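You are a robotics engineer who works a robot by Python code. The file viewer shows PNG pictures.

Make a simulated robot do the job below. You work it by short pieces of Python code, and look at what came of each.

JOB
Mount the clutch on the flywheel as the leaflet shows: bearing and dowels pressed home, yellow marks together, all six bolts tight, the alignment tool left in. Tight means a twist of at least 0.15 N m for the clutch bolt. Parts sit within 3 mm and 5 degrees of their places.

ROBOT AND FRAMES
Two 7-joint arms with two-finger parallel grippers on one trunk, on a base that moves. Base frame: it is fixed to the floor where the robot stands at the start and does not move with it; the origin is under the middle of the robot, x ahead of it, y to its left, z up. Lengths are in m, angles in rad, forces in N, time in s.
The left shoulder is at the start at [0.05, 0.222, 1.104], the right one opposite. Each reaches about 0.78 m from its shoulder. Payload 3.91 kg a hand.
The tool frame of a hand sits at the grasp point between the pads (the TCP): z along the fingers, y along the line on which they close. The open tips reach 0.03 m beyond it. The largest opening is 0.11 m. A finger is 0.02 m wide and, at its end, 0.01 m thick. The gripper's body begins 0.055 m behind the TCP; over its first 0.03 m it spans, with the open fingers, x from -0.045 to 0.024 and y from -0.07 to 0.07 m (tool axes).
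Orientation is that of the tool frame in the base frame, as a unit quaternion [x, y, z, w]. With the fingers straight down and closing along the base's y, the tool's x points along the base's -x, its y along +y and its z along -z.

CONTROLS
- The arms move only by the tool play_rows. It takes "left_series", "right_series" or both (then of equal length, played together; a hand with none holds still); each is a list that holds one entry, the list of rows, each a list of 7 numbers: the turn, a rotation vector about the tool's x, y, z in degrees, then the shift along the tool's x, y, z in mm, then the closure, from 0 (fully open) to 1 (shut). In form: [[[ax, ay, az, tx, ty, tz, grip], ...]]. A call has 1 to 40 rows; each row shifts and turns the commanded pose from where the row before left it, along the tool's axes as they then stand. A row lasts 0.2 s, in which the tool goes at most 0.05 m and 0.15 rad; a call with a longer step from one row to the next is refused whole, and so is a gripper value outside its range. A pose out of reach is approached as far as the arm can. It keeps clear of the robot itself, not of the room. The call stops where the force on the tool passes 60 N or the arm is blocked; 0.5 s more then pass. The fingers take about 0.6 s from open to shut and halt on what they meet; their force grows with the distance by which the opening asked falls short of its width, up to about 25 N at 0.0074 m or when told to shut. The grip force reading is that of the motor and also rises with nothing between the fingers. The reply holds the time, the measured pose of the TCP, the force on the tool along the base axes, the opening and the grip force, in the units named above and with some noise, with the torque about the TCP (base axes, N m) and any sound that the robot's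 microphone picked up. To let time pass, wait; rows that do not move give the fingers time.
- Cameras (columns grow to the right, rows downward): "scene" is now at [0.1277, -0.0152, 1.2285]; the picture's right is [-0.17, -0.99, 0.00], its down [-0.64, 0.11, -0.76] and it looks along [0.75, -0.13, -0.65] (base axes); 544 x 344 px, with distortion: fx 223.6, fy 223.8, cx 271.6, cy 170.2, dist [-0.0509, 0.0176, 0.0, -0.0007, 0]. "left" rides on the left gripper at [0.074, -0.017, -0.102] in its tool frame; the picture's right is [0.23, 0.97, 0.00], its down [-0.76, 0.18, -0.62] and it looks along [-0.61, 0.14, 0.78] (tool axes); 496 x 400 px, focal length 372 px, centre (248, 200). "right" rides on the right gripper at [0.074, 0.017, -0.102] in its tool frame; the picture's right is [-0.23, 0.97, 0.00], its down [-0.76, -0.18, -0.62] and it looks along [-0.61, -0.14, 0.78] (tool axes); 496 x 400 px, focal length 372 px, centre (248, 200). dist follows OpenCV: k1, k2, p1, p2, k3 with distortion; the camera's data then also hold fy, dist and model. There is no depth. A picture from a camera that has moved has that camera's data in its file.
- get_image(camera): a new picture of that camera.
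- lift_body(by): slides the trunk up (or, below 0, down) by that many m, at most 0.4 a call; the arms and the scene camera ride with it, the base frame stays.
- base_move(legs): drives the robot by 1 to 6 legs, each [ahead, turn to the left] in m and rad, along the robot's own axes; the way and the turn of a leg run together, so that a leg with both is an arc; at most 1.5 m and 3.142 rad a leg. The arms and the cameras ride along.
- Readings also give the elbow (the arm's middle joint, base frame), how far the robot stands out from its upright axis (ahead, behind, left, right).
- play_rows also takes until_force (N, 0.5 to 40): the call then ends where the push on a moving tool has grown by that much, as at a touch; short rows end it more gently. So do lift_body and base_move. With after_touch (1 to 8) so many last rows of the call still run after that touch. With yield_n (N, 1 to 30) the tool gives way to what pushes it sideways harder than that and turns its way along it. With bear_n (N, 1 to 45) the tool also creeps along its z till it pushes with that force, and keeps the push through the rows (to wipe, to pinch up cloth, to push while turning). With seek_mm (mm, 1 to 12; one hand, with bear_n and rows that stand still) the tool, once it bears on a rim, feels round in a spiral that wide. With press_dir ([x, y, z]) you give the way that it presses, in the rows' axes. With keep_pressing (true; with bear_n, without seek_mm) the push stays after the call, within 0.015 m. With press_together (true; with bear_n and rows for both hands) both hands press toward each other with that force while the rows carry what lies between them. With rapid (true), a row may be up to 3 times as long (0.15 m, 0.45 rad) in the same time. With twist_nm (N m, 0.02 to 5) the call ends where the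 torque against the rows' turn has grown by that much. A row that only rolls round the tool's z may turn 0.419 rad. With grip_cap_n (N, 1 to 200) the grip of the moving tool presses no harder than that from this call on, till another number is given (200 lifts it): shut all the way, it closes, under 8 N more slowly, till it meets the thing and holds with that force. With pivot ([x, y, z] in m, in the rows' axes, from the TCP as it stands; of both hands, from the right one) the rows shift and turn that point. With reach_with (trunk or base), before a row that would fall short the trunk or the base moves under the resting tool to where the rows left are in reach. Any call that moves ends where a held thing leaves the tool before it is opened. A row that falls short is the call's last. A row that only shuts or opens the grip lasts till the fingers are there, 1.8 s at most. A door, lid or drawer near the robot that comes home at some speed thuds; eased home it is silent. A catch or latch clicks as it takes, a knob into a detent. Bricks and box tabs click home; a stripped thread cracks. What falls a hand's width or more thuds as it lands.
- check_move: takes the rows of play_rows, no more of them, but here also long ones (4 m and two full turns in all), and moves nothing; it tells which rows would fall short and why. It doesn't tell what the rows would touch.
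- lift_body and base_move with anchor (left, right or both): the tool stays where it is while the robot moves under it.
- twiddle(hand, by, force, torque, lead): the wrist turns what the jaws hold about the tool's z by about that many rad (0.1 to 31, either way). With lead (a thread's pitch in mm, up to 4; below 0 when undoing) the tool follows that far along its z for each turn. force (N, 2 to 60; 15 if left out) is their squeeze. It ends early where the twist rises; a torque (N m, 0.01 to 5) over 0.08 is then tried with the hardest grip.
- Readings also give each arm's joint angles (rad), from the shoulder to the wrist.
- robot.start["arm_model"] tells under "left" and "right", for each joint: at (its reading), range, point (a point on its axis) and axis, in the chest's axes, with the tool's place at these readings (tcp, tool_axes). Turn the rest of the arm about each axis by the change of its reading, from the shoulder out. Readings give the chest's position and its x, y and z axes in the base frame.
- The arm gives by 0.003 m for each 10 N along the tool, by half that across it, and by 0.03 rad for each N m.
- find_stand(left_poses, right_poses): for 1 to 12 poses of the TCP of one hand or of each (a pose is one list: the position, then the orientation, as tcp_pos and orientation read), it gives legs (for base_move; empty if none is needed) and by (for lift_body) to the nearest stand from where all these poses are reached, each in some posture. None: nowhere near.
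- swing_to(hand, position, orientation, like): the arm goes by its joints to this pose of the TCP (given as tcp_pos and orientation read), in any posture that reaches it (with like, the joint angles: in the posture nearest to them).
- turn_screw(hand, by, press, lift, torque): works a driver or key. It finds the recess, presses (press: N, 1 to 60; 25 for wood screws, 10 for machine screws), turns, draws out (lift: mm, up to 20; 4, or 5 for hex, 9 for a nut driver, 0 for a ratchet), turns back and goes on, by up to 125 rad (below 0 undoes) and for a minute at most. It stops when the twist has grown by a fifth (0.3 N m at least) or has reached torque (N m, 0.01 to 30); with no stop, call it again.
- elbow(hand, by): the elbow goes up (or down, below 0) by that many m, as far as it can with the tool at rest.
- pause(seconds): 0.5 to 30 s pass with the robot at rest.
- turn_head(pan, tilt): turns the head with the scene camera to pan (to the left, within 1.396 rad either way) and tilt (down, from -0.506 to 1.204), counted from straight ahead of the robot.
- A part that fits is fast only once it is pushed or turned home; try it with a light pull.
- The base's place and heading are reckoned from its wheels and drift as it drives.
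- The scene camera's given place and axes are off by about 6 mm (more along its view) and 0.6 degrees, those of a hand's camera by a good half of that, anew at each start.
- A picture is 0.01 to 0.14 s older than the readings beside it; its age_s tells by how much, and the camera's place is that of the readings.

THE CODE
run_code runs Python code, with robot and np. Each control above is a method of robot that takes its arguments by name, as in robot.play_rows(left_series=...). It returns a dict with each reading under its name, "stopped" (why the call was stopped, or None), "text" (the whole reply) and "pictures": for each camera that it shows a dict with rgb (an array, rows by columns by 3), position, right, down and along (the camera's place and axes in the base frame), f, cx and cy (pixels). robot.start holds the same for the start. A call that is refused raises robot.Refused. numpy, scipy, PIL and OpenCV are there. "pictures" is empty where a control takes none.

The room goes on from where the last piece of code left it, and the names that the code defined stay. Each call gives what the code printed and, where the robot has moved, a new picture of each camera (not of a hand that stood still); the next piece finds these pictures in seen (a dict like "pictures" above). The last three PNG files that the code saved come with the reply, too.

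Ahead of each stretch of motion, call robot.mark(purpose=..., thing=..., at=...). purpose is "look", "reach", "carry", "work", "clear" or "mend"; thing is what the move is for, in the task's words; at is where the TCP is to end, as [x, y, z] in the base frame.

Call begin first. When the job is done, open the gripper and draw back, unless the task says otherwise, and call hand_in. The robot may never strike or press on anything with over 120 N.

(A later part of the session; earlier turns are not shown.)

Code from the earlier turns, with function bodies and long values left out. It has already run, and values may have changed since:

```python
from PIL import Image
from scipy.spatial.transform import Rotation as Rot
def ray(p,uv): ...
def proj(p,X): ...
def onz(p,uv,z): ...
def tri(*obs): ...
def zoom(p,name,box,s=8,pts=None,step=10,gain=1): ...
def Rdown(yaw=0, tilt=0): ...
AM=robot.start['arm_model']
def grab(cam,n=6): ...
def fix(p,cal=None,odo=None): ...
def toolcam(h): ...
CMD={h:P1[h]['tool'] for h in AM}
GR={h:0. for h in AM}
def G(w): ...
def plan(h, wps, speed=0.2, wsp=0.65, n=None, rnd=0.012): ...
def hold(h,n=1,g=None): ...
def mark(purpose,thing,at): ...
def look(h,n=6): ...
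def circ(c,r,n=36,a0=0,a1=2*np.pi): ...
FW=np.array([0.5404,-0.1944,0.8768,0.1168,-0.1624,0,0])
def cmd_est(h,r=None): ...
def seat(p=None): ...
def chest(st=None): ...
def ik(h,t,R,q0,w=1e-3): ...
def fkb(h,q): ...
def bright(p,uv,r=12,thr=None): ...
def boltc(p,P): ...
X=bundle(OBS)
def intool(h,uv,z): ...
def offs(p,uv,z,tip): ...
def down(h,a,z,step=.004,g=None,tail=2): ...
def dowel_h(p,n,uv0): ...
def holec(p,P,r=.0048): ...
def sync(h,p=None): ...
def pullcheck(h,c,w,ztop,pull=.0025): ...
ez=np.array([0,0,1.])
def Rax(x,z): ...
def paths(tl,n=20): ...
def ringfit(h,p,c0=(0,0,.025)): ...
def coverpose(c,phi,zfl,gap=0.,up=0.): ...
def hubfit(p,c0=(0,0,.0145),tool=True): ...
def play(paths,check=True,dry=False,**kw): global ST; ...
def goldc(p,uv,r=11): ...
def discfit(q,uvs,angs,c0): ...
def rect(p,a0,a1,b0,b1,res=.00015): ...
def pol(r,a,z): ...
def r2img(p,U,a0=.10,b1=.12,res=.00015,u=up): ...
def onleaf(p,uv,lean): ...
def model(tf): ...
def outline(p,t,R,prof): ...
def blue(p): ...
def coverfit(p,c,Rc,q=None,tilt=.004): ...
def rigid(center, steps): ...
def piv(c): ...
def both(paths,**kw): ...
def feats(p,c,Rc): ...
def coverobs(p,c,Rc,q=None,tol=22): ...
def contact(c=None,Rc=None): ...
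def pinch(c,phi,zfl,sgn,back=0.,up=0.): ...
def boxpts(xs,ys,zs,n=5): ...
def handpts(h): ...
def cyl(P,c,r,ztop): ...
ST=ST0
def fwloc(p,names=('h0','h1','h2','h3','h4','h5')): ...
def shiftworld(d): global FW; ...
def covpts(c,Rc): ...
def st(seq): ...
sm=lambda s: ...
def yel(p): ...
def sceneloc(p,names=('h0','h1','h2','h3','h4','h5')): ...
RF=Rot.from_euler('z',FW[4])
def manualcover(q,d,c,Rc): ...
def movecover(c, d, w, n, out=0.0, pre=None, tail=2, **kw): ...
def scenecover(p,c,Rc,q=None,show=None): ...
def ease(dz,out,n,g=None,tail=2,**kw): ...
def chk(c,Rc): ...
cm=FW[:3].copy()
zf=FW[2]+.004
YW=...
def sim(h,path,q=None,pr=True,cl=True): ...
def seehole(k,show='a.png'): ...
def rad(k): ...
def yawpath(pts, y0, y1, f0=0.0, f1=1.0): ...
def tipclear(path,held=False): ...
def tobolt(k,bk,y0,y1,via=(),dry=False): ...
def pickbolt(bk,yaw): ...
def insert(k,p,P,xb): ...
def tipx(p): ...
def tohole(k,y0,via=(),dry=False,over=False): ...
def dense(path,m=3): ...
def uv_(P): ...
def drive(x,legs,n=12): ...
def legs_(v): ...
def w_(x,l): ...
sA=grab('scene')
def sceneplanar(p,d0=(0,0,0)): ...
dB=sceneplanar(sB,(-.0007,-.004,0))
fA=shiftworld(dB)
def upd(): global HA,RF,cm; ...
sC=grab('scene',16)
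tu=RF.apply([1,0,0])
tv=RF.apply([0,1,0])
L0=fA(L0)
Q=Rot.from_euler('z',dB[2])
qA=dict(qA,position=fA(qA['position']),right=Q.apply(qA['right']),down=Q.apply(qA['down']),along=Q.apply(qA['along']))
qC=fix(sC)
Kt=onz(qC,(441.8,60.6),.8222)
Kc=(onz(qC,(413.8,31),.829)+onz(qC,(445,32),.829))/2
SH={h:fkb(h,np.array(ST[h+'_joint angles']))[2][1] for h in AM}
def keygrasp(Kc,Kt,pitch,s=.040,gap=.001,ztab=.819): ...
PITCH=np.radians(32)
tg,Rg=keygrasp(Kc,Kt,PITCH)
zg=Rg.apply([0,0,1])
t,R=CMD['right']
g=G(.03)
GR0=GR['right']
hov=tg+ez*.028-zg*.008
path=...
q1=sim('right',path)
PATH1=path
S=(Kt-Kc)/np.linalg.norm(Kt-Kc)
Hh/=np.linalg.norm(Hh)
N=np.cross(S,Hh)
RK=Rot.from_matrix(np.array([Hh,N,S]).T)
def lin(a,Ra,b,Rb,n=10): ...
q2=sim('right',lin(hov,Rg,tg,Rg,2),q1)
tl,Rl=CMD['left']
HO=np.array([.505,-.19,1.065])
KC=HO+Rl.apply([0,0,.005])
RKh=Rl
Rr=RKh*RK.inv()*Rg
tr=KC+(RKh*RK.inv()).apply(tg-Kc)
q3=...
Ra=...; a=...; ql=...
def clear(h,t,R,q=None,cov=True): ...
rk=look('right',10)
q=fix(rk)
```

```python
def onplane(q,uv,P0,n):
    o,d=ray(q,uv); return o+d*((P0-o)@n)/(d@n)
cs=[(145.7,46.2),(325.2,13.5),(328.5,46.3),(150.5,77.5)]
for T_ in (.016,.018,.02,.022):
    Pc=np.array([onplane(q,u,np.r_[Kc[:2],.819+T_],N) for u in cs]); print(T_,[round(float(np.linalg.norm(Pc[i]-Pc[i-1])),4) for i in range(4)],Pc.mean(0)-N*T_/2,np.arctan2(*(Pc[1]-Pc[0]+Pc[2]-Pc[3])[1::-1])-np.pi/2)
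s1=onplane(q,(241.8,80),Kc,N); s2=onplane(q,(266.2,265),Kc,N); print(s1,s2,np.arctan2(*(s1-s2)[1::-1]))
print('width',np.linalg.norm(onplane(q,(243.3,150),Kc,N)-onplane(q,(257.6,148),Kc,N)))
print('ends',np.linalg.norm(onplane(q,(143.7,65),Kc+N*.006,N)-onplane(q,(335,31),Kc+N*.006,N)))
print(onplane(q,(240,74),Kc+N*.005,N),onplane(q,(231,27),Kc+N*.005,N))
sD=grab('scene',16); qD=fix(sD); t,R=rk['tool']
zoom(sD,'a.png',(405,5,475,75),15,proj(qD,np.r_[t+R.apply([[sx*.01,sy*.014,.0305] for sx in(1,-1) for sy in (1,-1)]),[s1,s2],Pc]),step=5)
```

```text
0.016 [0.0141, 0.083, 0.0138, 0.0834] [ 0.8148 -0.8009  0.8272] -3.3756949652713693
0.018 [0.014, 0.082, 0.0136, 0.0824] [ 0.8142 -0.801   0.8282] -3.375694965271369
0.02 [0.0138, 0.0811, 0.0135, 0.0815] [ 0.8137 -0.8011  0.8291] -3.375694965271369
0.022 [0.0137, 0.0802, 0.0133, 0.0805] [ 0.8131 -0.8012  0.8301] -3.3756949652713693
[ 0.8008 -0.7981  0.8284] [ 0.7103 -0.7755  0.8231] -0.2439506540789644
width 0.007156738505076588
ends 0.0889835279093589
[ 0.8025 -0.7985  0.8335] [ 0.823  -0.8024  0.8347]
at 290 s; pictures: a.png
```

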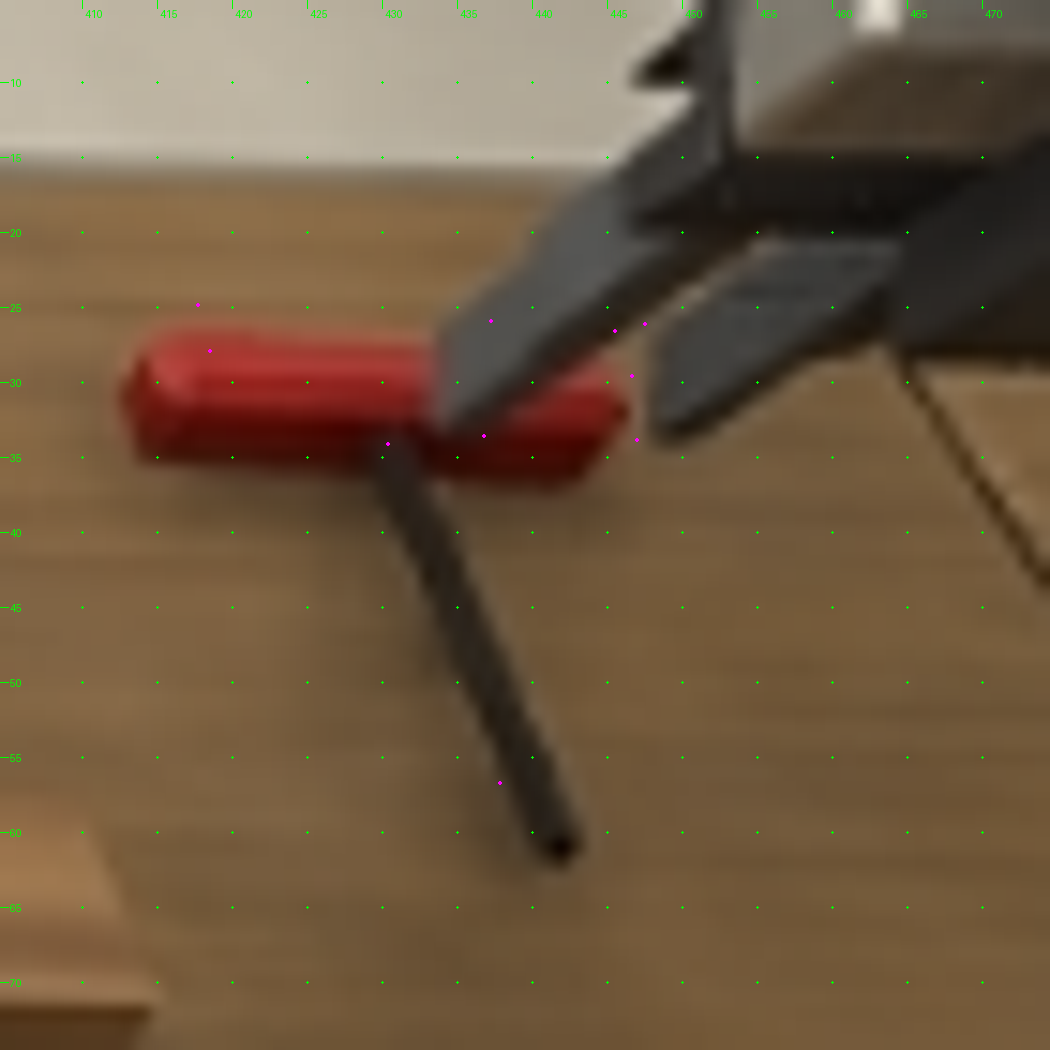

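```python
Pc=np.array([onz(q,u,.837) for u in cs]); Kc=Pc.mean(0)-ez*.009
s1=onz(q,(241.8,80),.828); s2=onz(q,(266.2,265),.828); S=(s2-s1)/np.linalg.norm(s2-s1); Kt2=onz(qC,(441.8,60.6),.828)
print(Kc,[round(float(np.linalg.norm(Pc[i]-Pc[i-1])),4) for i in range(4)],np.arctan2(*(-S)[1::-1]),np.arctan2(*(Pc[1]-Pc[0]+Pc[2]-Pc[3])[1::-1])+np.pi/2,'tip',Kt2,(Kt2-Kc)@S,np.cross(Kt2-s1,S)[2],np.cross(Kc-s1,S)[2])
Kc=s1+S*((Kc-s1)@S); Kt=Kc+S*.131; KHOME=(Kc.copy(),Kt.copy())
Hh=np.cross(ez,S); N=ez.copy(); RK=Rot.from_matrix(np.array([Hh,N,S]).T)
tg,Rg=keygrasp(Kc,Kt,PITCH,s=.039,gap=.0012); print(tg,tg-CMD['right'][0])
h='right'; CMD[h]=(CMD[h][0]+.35*(rk['tool'][0]-CMD[h][0]),CMD[h][1])
mark('reach','hex key',tg)
path=[(tg+ez*.024-Rg.apply([0,0,.003]),Rg,G(.026)),(tg+ez*.012,Rg,G(.022)),(tg+ez*.004,Rg,G(.018)),(tg,Rg,G(.018)),(tg,Rg,G(.018)),(tg,Rg,G(.018))]
r=play({h:path}); p=look(h,10); print(p['tool'][0]-tg)
zoom(p,'a.png',(110,0,390,270),4.5,proj(fix(p),np.r_[np.linspace(Kc,Kt,13),Pc]),gain=1.3)
```

```text
[ 0.8138 -0.8009  0.828 ] [0.0142, 0.0823, 0.0138, 0.0823] -0.23785683632398952 -0.23503211026404602 tip [ 0.6876 -0.7707  0.828 ] 0.12966717065036978 -0.00015087939378441786 0.0002868809826358015
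[ 0.7616 -0.7885  0.8514] [ 0.0087  0.0009 -0.0346]
t 291.0 stopped: None ['left_mean force: [-0.45, -0.05, 0.27]', 'right_mean force: [0.07, -0.34, 0.16]', "right joints allow a turn about the tool's z of: [2.967, -2.967]"] chest z 1.1066
  right pos [ 0.7615 -0.7882  0.8519] cmd [ 0.7616 -0.7885  0.8514] yaw 2.900 z [ 0.5167 -0.1276 -0.8466] 
    F [0.1, -0.6, 0.2] T [-0.03, 0.0, 0.02] w 0.018 gf 0.1 q [1.365, 0.949, -1.567, 0.695, -1.52, 0.813, -0.002] fk-tcp [ 0.0011  0.0018 -0.0001]
[ 0.0002 -0.0003  0.0008]
at 291 s; pictures: scene, right, a.png
```

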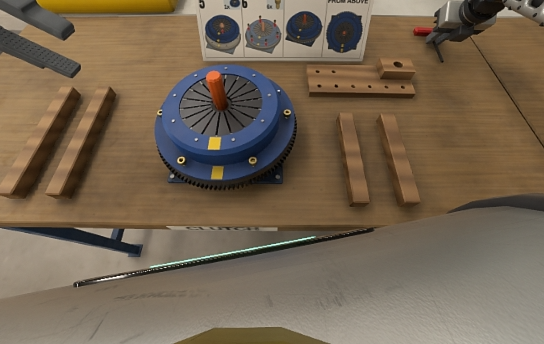

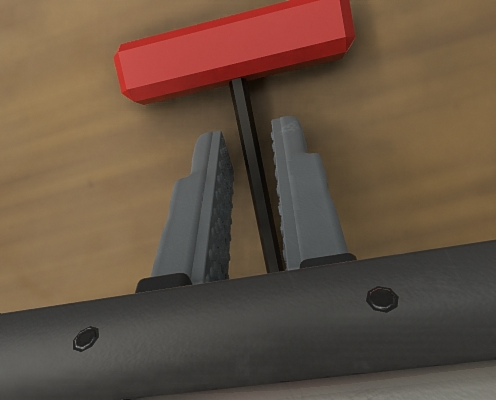

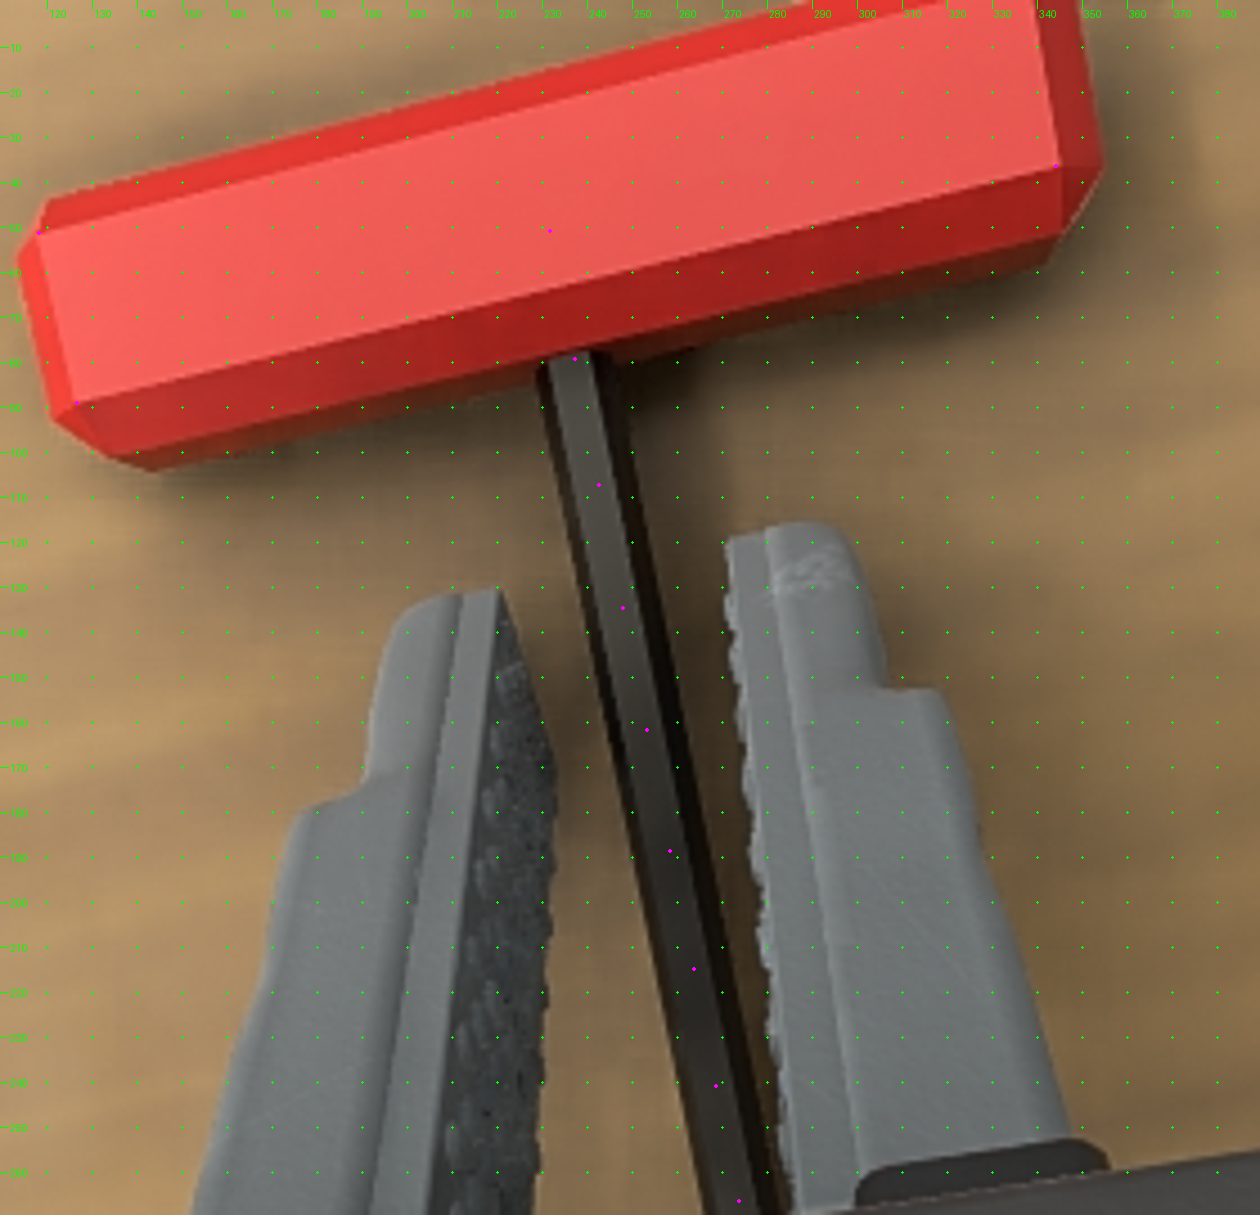

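```python
rk2=p; TG=p['tool']
mark('carry','hex key',tg+ez*.035)
t1=tg-ez*.0005
r=play({h:[(t1,Rg,1.),(t1,Rg,1.),(t1+ez*.003,Rg,1.),(t1+ez*.01,Rg,1.),(t1+ez*.022-tu*.002,Rg,1.),(t1+ez*.035-tu*.005,Rg,1.)]})
p=look(h,10); rk3=p
KIN=(TG[1].inv().apply(Kc-TG[0]),TG[1].inv()*RK)
def keypts(c,R): return c+R.apply(np.r_[[[sx*.041,.009,sz*.007] for sx in(1,-1) for sz in(1,-1)],[[0,0,s] for s in np.linspace(.011,.130,8)]])
zoom(p,'a.png',(100,0,380,270),4.5,proj(fix(toolcam(h)),keypts(*KIN)),gain=1.3)
```

```text
t 292.9 stopped: None ["right joints allow a turn about the tool's z of: [2.967, -2.967]"] chest z 1.1066
  right pos [ 0.7566 -0.7868  0.886 ] cmd [ 0.7567 -0.7877  0.8859] yaw 2.899 z [ 0.5141 -0.1272 -0.8483] 
    F [-1.1, 0.0, 0.0] T [-0.03, 0.02, 0.02] w 0.0057 gf 24.6 q [1.442, 1.012, -1.576, 0.803, -1.573, 0.883, 0.063] fk-tcp [-0.0002  0.0006  0.0004]
at 293 s; pictures: scene, right, a.png
```

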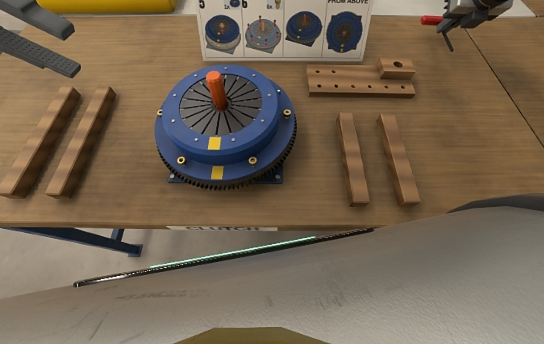

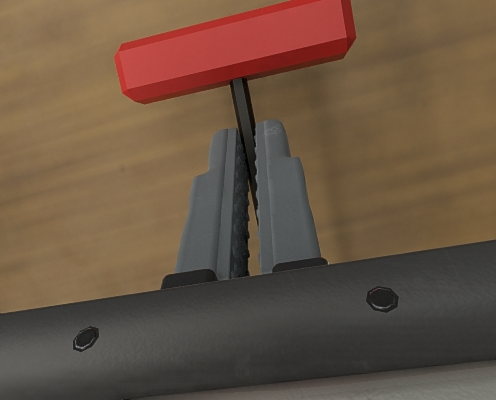

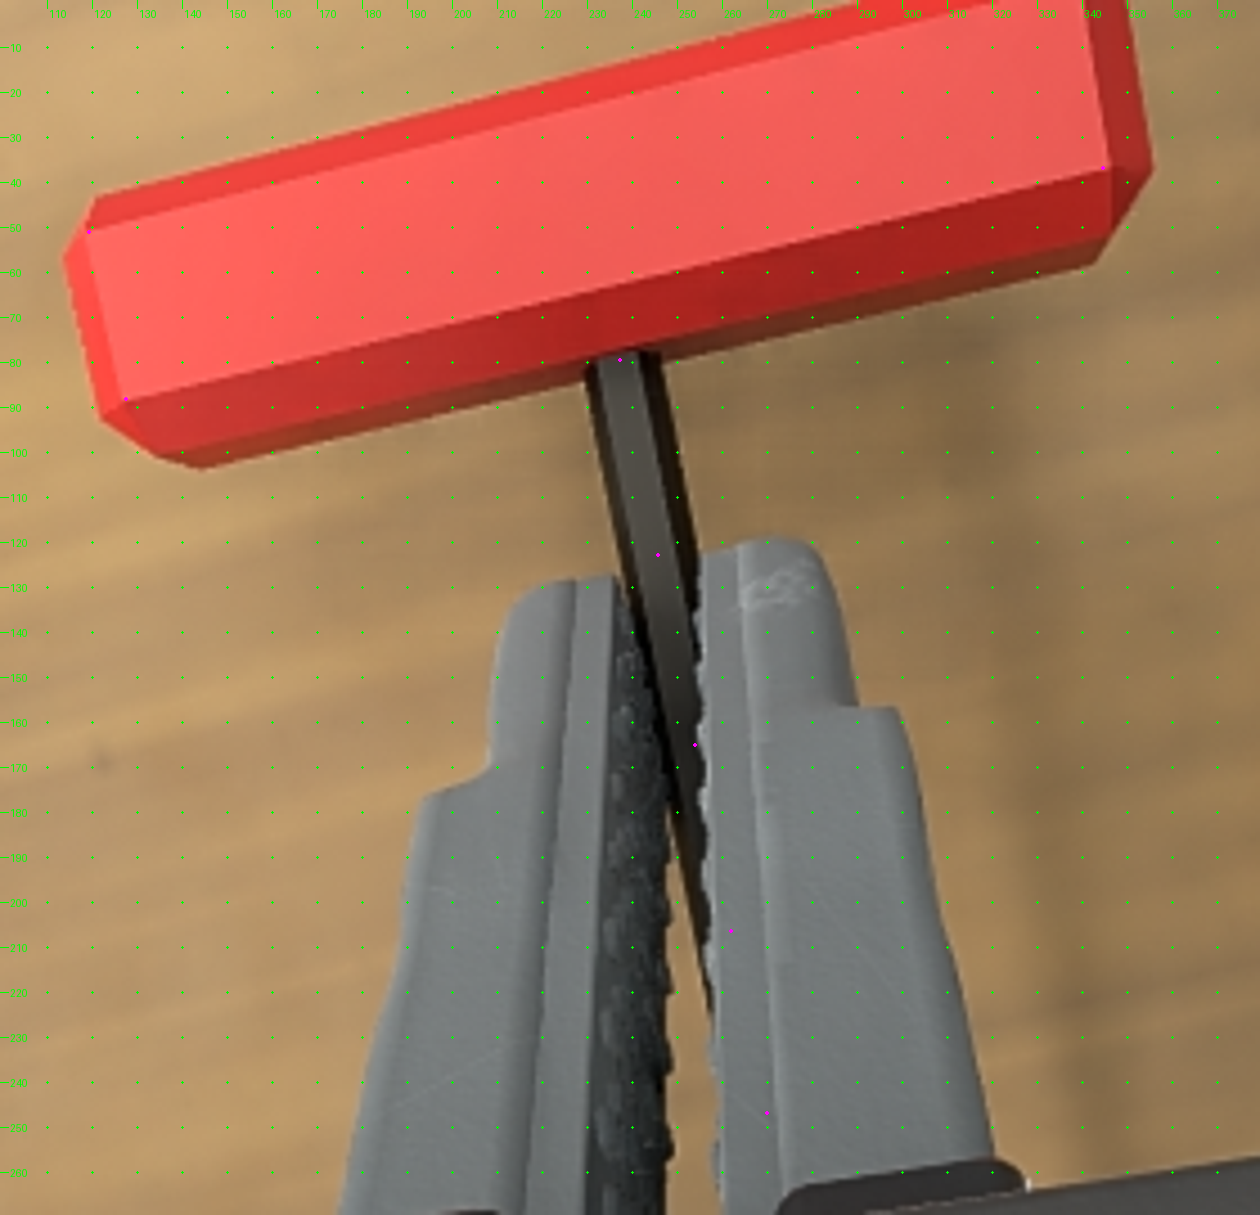

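```python
ZH=.002
tl,Rl=CMD['left']; HO=np.array([.51,-.185,1.065]); KC=HO+Rl.apply([0,0,ZH])
Rr=Rl*KIN[1].inv(); tr=KC-Rr.apply(KIN[0]); HOR=(tr,Rr); HOL=(HO,Rl)
t,R=CMD['right']
pr_=plan('right',[(t+[-.03,.04,.06],R*Rot.from_rotvec((R.inv()*Rr).as_rotvec()*.08),None),(tr,Rr,None)],speed=.2,wsp=.6,rnd=.02)
pl_=plan('left',[(HO-Rl.apply([0,0,.055]),None,G(.04))],n=len(pr_))
sim('right',pr_); sim('left',pl_)
mark('carry','hex key',tr); r=play({'right':pr_,'left':pl_})
pr=look('right',10); pl=look('left',10); ps=grab('scene')
t,R=pr['tool']; Kw=(t+R.apply(KIN[0]),R*KIN[1]); print('key in left',pl['tool'][1].inv().apply(Kw[0]-pl['tool'][0]),(pl['tool'][1].inv()*Kw[1]).as_rotvec())
def keyall(c,R): return c+R.apply(np.r_[[[sx*a,sy*b,sz*d] for a,b,d in((.041,.009,.007),(.045,.005,.007),(.041,.005,.011)) for sx in(1,-1) for sy in(1,-1) for sz in(1,-1)],[[0,0,s] for s in np.linspace(.011,.130,8)]])
tl,Rl_=pl['tool']; w=r['left_gripper_width']/2; FT=tl+Rl_.apply([[sx*.01,sy*w,.0305] for sx in(1,-1) for sy in(1,-1)])
zoom(pl,'a.png',(90,0,370,270),4.5,proj(fix(pl),keyall(*Kw)),gain=1.2)
zoom(pr,'b.png',(100,0,380,270),3,proj(fix(pr),keypts(*Kw)),gain=1.2)
u,v=proj(fix(ps),Kw[0]).astype(int); zoom(ps,'c.png',(u-60,max(v-60,0),u+130,v+90),6,proj(fix(ps),np.r_[keypts(*Kw),FT]))
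```

```text
right 18 q [ 1.59  1.01 -1.45  2.39 -1.59  0.54  0.23] err 0.0000 {'table': 0.1, 'tool': 0.126, 'leaf': 0.174, 'cover': 0.113, 'arm-tool': 0.223}
left 18 q [ 1.83  0.92 -1.61  1.82 -0.49  1.17  0.52] err 0.0000 {'table': 0.215, 'tool': 0.148, 'leaf': 0.288, 'cover': 0.14, 'arm-tool': 0.25}
t 297.1 stopped: None ["left joints allow a turn about the tool's z of: [4.014, -2.967]", "right joints allow a turn about the tool's z of: [2.618, -3.142]"] chest z 1.1043
  right pos [ 0.4927 -0.2411  1.0569] cmd [ 0.4932 -0.2423  1.0562] yaw -1.854 z [ 0.2162  0.8729 -0.4373] 
    F [-0.3, -0.3, -1.4] T [-0.04, -0.01, -0.05] w 0.0057 gf 24.4 q [1.642, 1.002, -1.497, 2.388, -1.595, 0.522, 0.257] fk-tcp [-0.0019 -0.     -0.0017]
  left pos [ 0.5246 -0.1417  1.0938] cmd [ 0.5249 -0.1407  1.094 ] yaw 2.981 z [-0.2722 -0.8035 -0.5294] 
    F [-0.3, 0.3, 0.2] T [0.02, 0.01, -0.03] w 0.0392 gf 0.1 q [1.831, 0.916, -1.604, 1.822, -0.489, 1.173, 0.529] fk-tcp [-0.0011 -0.0011  0.0009]
key in left [-0.0005 -0.      0.055 ] [-0.0037 -0.0049 -0.0045]
at 297 s; pictures: scene, right, left, a.png, b.png, c.png
```

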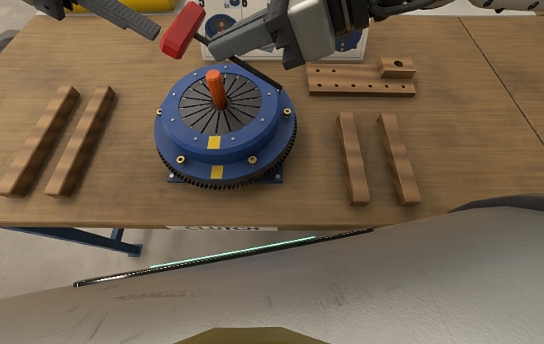

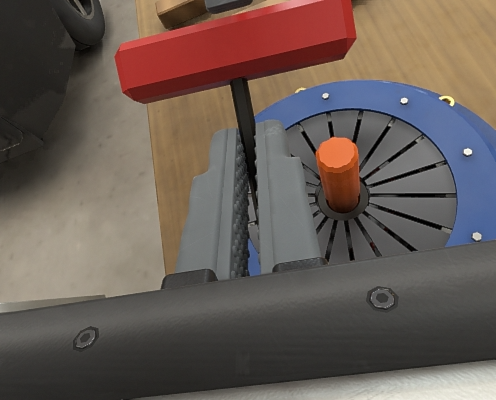

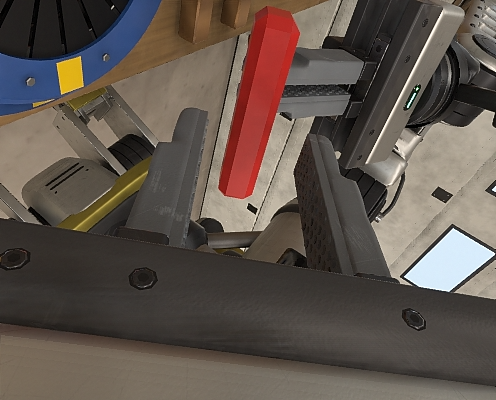

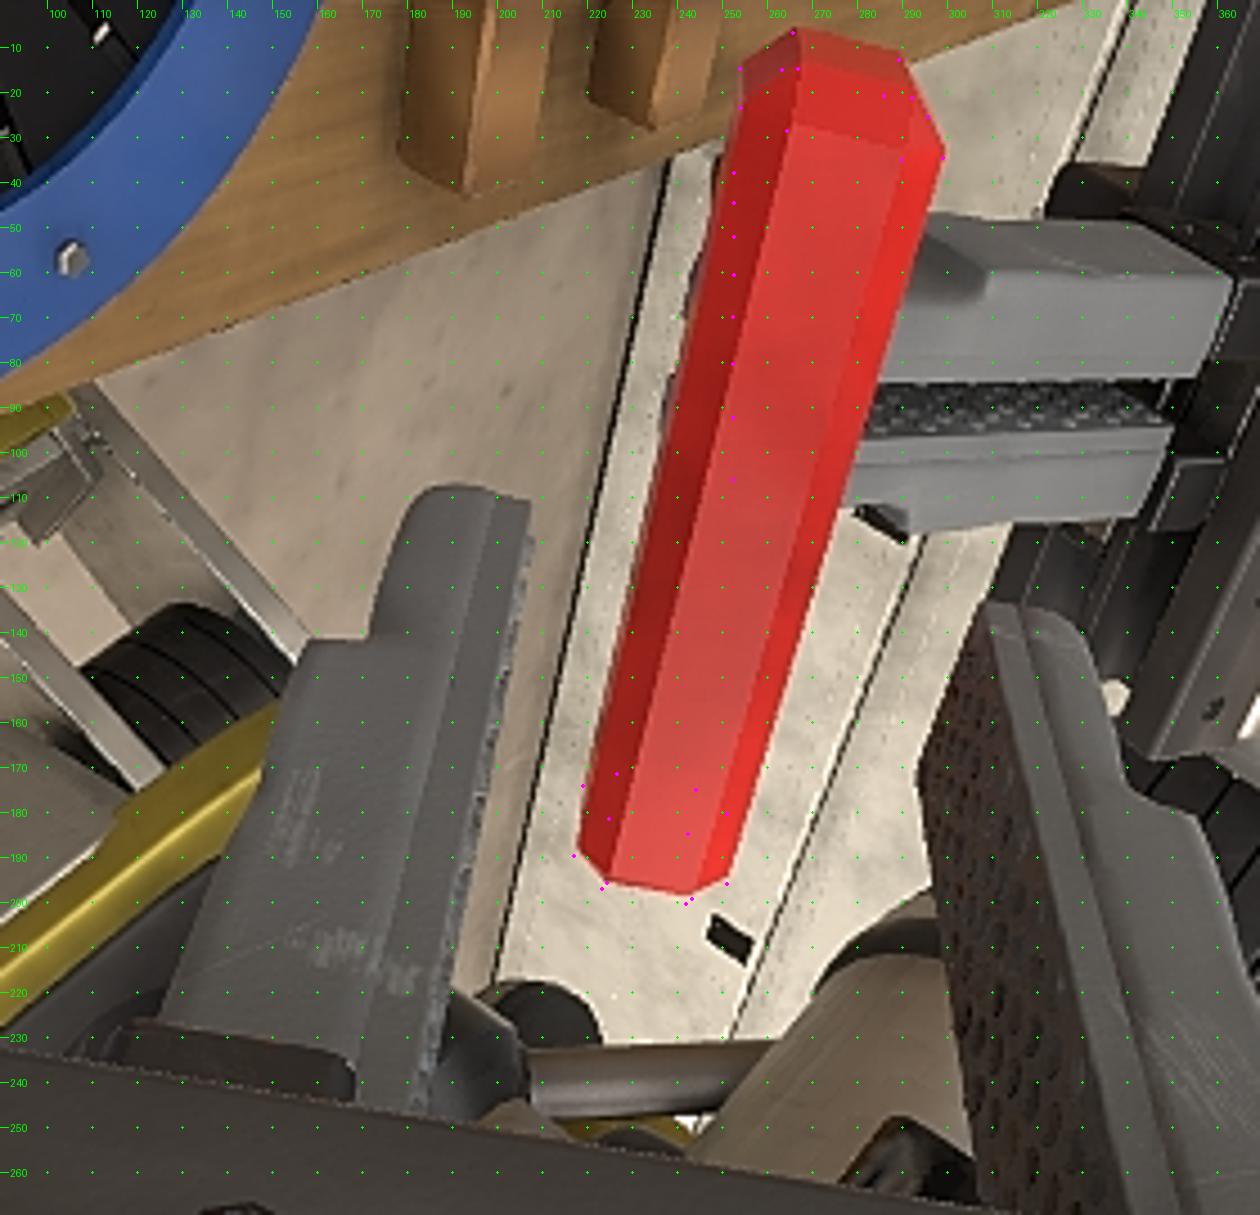

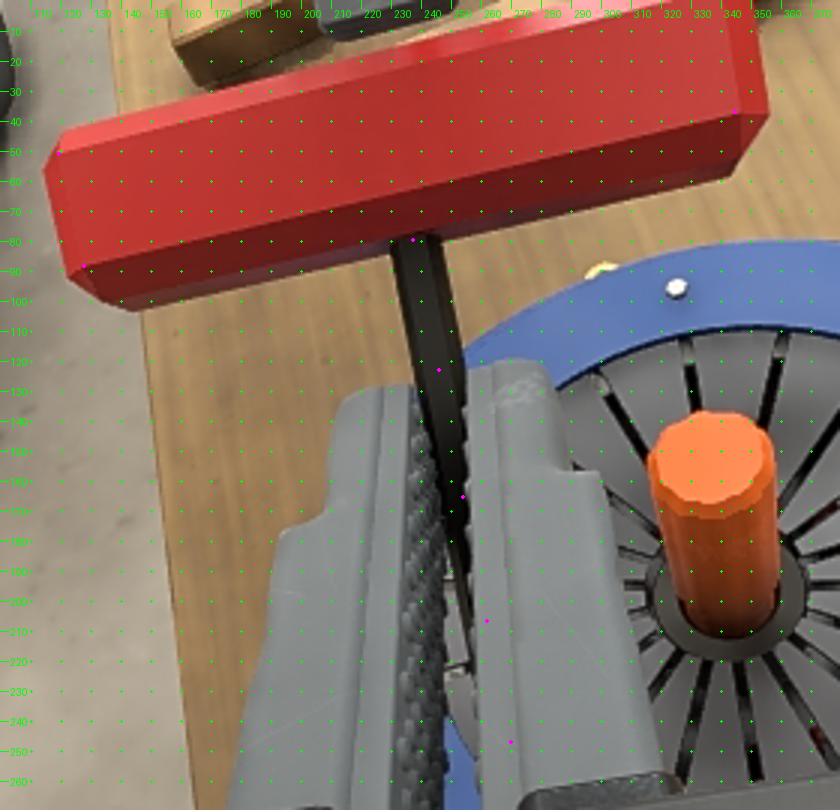

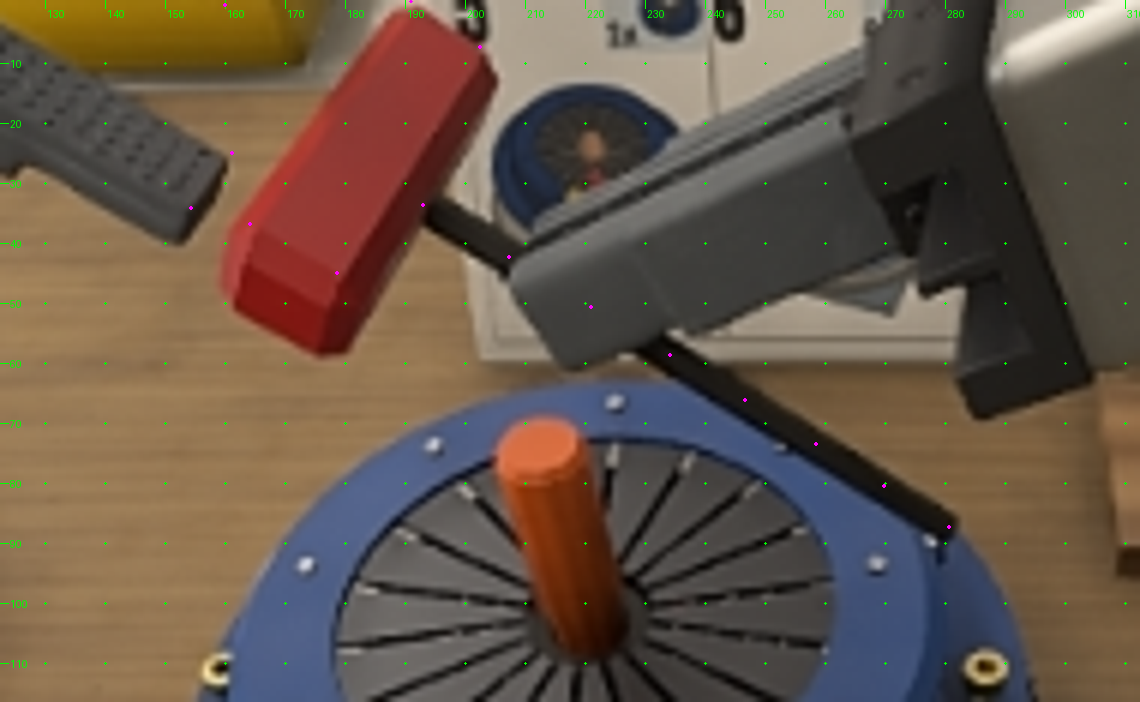

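```python
h='left'; t,R=CMD[h]; R2=R*Rot.from_rotvec([-.002,-.003,-.003]); t2=t+R.apply([0.0001,0,.0535])
mark('reach','hex key',t2)
path=plan(h,[(t2,R2,G(.028))],speed=.09)+[(t2,R2,G(.028))]
r=play({h:path})
pr=look('right',10); pl=look('left',10)
t,R=pr['tool']; Kw=(t+R.apply(KIN[0]),R*KIN[1]); print('key in left',pl['tool'][1].inv().apply(Kw[0]-pl['tool'][0]),(pl['tool'][1].inv()*Kw[1]).as_rotvec())
zoom(pl,'a.png',(110,0,390,270),4.5,proj(fix(toolcam('left')),keyall(np.array([0,0,ZH]),Rot.identity())),gain=1.2)
tl,Rl_=pl['tool']; w=r['left_gripper_width']/2; FT=tl+Rl_.apply([[sx*.01,sy*w,.0305] for sx in(1,-1) for sy in(1,-1)])
zoom(pr,'b.png',(100,0,380,170),5,proj(fix(pr),np.r_[FT,tl+Rl_.apply([[0,0,z] for z in (.015,.02,.025,.03)])]),gain=1.2)
```

```text
t 298.3 stopped: None ["left joints allow a turn about the tool's z of: [4.014, -3.142]"] chest z 1.1043
  left pos [ 0.5095 -0.1859  1.0662] cmd [ 0.5105 -0.1838  1.0658] yaw 2.983 z [-0.274  -0.8023 -0.5303] 
    F [0.2, 0.1, 0.3] T [0.03, -0.01, 0.0] w 0.029 gf 0.1 q [1.787, 0.841, -1.628, 1.908, -0.548, 1.011, 0.571] fk-tcp [-0.0008  0.0001 -0.0001]
key in left [ 0.0001 -0.0008  0.0014] [-0.0048 -0.0031 -0.0021]
at 298 s; pictures: scene, left, a.png, b.png
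```

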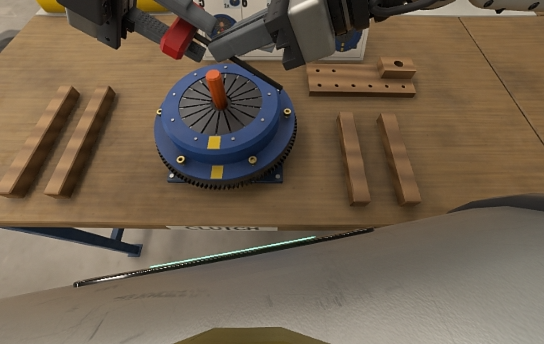

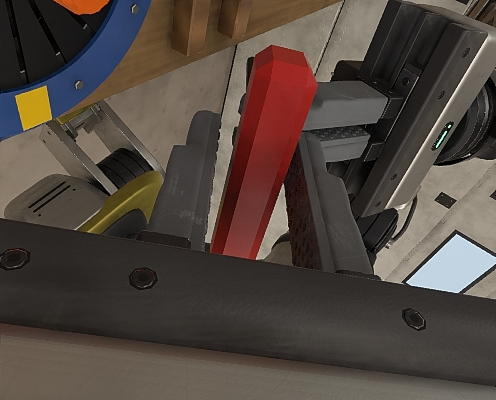

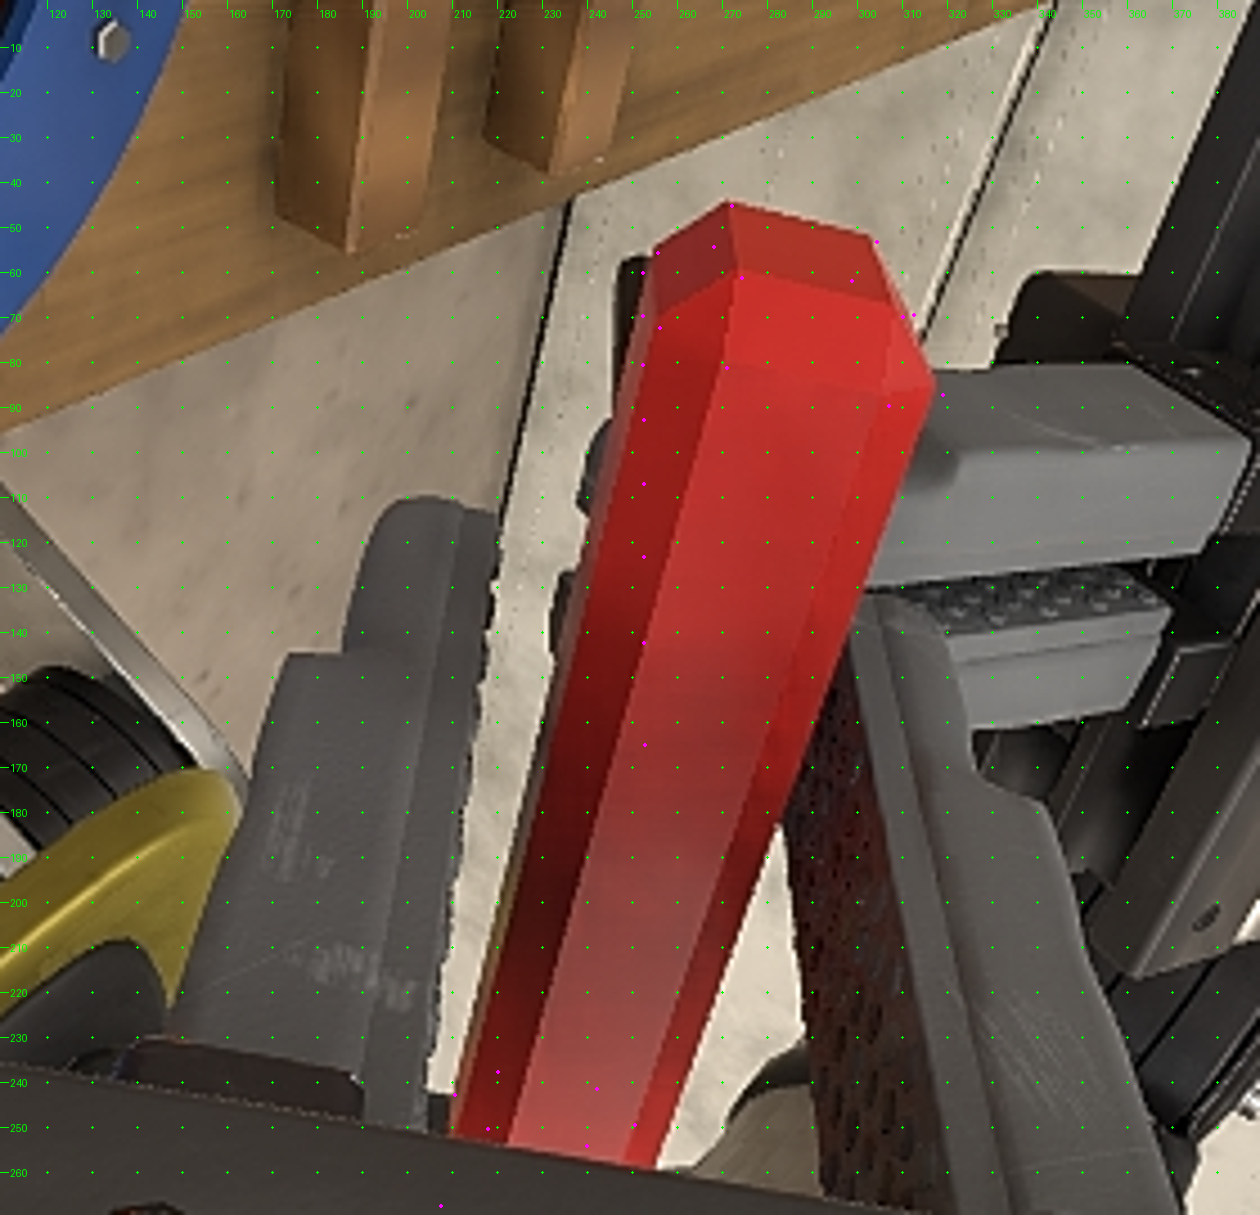

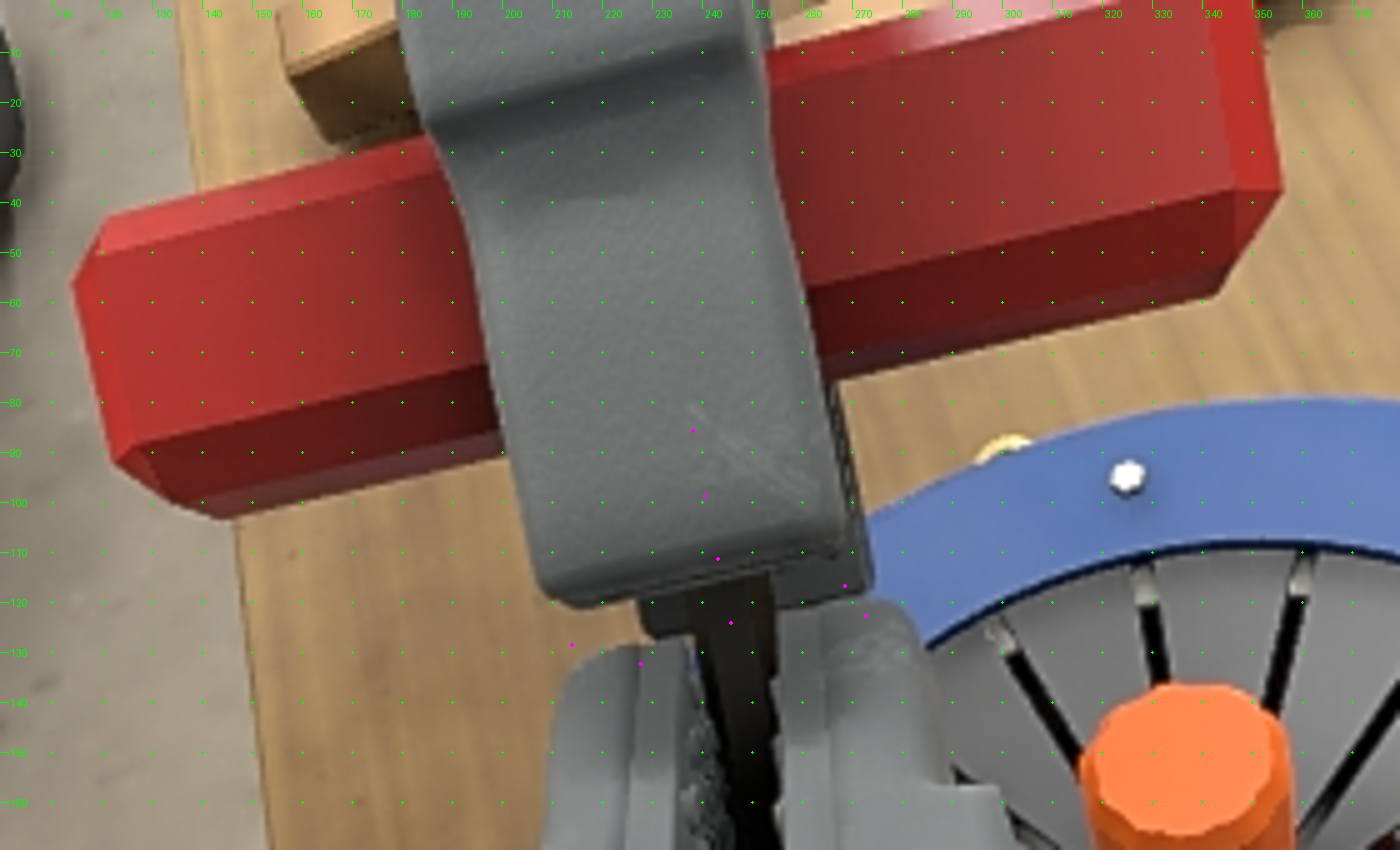

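```python
r=play({'left':hold('left',2,1.)}); assert .015<r['left_gripper_width']<.0195
ZT=ZH+.130; HB=.0135
t,R=CMD['right']; PARKR=np.array([.50,-.50,1.01])
mark('clear','hex key',PARKR)
GR0=GR['right']; GR['right']=G(.022); pr_=[(t,R,G(.022))]+plan('right',[(t-R.apply([0,0,.035])+ez*.008,None,None),(t+[0,-.15,.02],None,None),(PARKR,None,None)],speed=.2); GR['right']=GR0
k='h4'; tgt=X[k]+[0,0,.004+HB+.007+ZT]; RD=Rdown(2.75); tl,Rl=CMD['left']
pl_=plan('left',[(tgt+[0,0,.04],RD,None),(tgt,RD,None)],speed=.12,wsp=.5)
pl_=hold('left',5)+pl_; pr_+=pr_[-1:]*(len(pl_)-len(pr_))
def gap(a,b):
    A=a[0]+a[1].apply(np.r_[handpts('left'),[[0,0,z] for z in np.linspace(-.05,ZT,20)],boxpts((-.045,.045),(-.009,.009),(-.009,.013),4)]); B=b[0]+b[1].apply(np.r_[handpts('right'),boxpts((-.01,.01),(.011,.022),(-.05,.03),4),boxpts((-.01,.01),(-.022,-.011),(-.05,.03),4)])
    return np.linalg.norm(A[:,None]-B[None],axis=2).min()
for a,b in zip(pl_,pr_):
    tip=a[0]+a[1].apply([0,0,ZT]); print(tip.round(3),'r %.3f'%np.linalg.norm((tip-FW[:3])[:2]),'gap %.3f'%gap(a,b))
sim('left',pl_); sim('right',pr_)
```

```text
t 299.1 stopped: None ['left_mean force: [0.21, 0.52, -0.11]', 'right_mean force: [-0.44, -0.16, -0.71]', "left joints allow a turn about the tool's z of: [4.014, -3.142]"] chest z 1.1043
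  left pos [ 0.5099 -0.1857  1.0663] cmd [ 0.5105 -0.1838  1.0658] yaw 2.984 z [-0.2732 -0.8027 -0.5302] 
    F [-0.1, 0.8, -0.9] T [-0.01, 0.03, -0.01] w 0.0175 gf 24.8 q [1.787, 0.841, -1.628, 1.906, -0.548, 1.011, 0.571] fk-tcp [-0.0002  0.0002  0.0001]
[ 0.474 -0.29   0.996] r 0.113 gap 0.011
[ 0.474 -0.29   0.996] r 0.113 gap 0.014
[ 0.474 -0.29   0.996] r 0.113 gap 0.037
[ 0.474 -0.29   0.996] r 0.113 gap 0.055
[ 0.474 -0.29   0.996] r 0.113 gap 0.074
[ 0.475 -0.292  0.992] r 0.114 gap 0.097
[ 0.478 -0.297  0.983] r 0.116 gap 0.115
[ 0.481 -0.301  0.975] r 0.118 gap 0.136
[ 0.484 -0.304  0.968] r 0.119 gap 0.153
[ 0.488 -0.307  0.961] r 0.120 gap 0.164
[ 0.492 -0.309  0.955] r 0.120 gap 0.164
[ 0.497 -0.31   0.951] r 0.120 gap 0.164
[ 0.501 -0.311  0.947] r 0.119 gap 0.164
[ 0.506 -0.312  0.945] r 0.119 gap 0.163
[ 0.512 -0.313  0.943] r 0.118 gap 0.160
[ 0.517 -0.313  0.942] r 0.117 gap 0.149
[ 0.52  -0.313  0.93 ] r 0.116 gap 0.135
[ 0.52  -0.314  0.913] r 0.117 gap 0.121
[ 0.52  -0.314  0.903] r 0.117 gap 0.114
left 19 q [ 2.2  -0.07 -1.87  1.46 -0.89  1.36  0.95] err 0.0000 {'table': 0.211, 'tool': 0.093, 'leaf': 0.257, 'cover': 0.108, 'arm-tool': 0.199}
right 19 q [ 1.45  1.73 -1.5   2.07 -0.51  1.01 -1.25] err 0.0000 {'table': 0.166, 'tool': 0.126, 'leaf': 0.237, 'cover': 0.113, 'arm-tool': 0.223}
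at 299 s; pictures: scene, left
```

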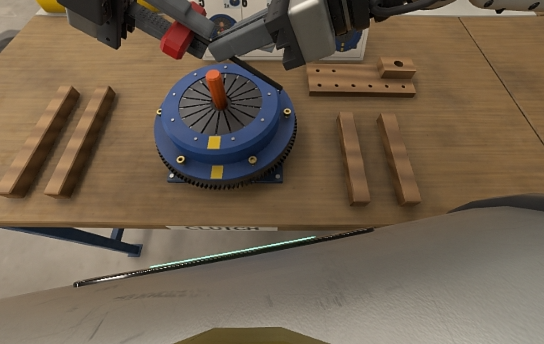

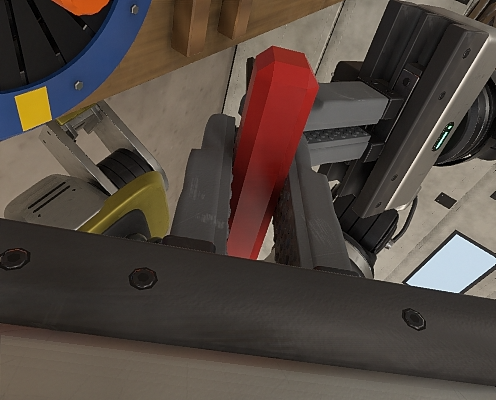

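```python
t,R=CMD['right']; tc=fix(toolcam('right'))
for P_,w in ((PARKR,0),(np.array([.50,-.50,1.03]),0),(np.array([.50,-.50,1.02]),.15),(np.array([.50,-.50,1.0]),.25)):
    Rp=R*Rot.from_rotvec([0,w,0]); print(P_,w,Rp.apply([0,0,1]).round(2),[proj(tc,Rp.inv().apply(X[k]+[0,0,.015]-P_)).round() for k in ('h3','h4','h5')])
PARKR=np.array([.50,-.50,1.0]); RPARK=R*Rot.from_rotvec([0,.25,0])
GR0=GR['right']; GR['right']=G(.022); pr_=[(t,R,G(.022))]+plan('right',[(t-R.apply([0,0,.035])+ez*.008,None,None),(t+[0,-.15,.015],R*Rot.from_rotvec([0,.12,0]),None),(PARKR,RPARK,None)],speed=.2); GR['right']=GR0
pr_+=pr_[-1:]*(len(pl_)-len(pr_)); print(min(gap(a,b) for a,b in zip(pl_[2:],pr_[2:]))); sim('right',pr_)
mark('carry','hex key',tgt); r=play({'left':pl_,'right':pr_})
def viewkey(k,cams=('left','right','scene')):
    out={}; ims=[]; pl=look('left',8); t,R=pl['tool']; B=X[k]+[0,0,.004+HB]
    for c in cams:
        p=pl if c=='left' else look('right',6) if c=='right' else grab('scene'); out[c]=p; q=fix(p); u,v=proj(q,B).round().astype(int); m=16 if c=='scene' else 28
        zoom(p,'t.png',(u-m,v-m,u+m,v+m),320/m,proj(q,np.r_[circ(B,.0065,12),t+R.apply([[0,0,ZT-d] for d in (0,.005,.01,.02)])]),gain=1.5); ims.append(np.asarray(Image.open('t.png'))[:640,:640])
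    import os; os.remove('t.png'); Image.fromarray(np.hstack(ims)).save('a.png'); print('tip - head',t+R.apply([0,0,ZT])-B,'axis',R.apply([0,0,1])); return out
V=viewkey('h4')
```

```text
[ 0.5  -0.5   1.01] 0 [ 0.22  0.87 -0.44] [array([325., -25.]), array([229.,  64.]), array([120.,  59.])]
[ 0.5  -0.5   1.03] 0 [ 0.22  0.87 -0.44] [array([327.,  -5.]), array([236.,  80.]), array([131.,  74.])]
[ 0.5  -0.5   1.02] 0.15 [ 0.24  0.92 -0.3 ] [array([331.,  35.]), array([242., 110.]), array([140., 106.])]
[ 0.5 -0.5  1. ] 0.25 [ 0.26  0.95 -0.2 ] [array([331.,  47.]), array([240., 118.]), array([139., 117.])]
0.037007784592090566
right 19 q [ 1.39  1.74 -1.65  2.03 -0.17  0.96 -1.65] err 0.0000 {'table': 0.139, 'tool': 0.126, 'leaf': 0.221, 'cover': 0.113, 'arm-tool': 0.223}
t 303.6 stopped: None ["left joints allow a turn about the tool's z of: [4.014, -2.269]", "right joints allow a turn about the tool's z of: [5.585, -1.396]"] chest z 1.1054
  left pos [ 0.52   -0.3144  1.0349] cmd [ 0.5201 -0.3138  1.0353] yaw 2.747 z [-0.0003  0.0031 -1.    ] 
    F [0.1, -0.3, -0.9] T [0.04, -0.05, 0.0] w 0.0175 gf 24.9 q [2.192, -0.073, -1.864, 1.457, -0.901, 1.363, 0.949] fk-tcp [-0.0001  0.0015  0.    ]
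  right pos [ 0.4996 -0.4984  1.001 ] cmd [ 0.5 -0.5  1. ] yaw -1.854 z [ 0.2586  0.945  -0.2001] 
    F [0.1, -0.3, -0.1] T [0.0, 0.0, 0.0] w 0.0219 gf 0.0 q [1.255, 1.74, -1.531, 2.032, -0.136, 0.956, -1.677] fk-tcp [-0.      0.0018 -0.0011]
tip - head [-0.0001 -0.0002  0.0064] axis [ 0.0003  0.0029 -1.    ]
at 304 s; pictures: scene, right, left, a.png
```

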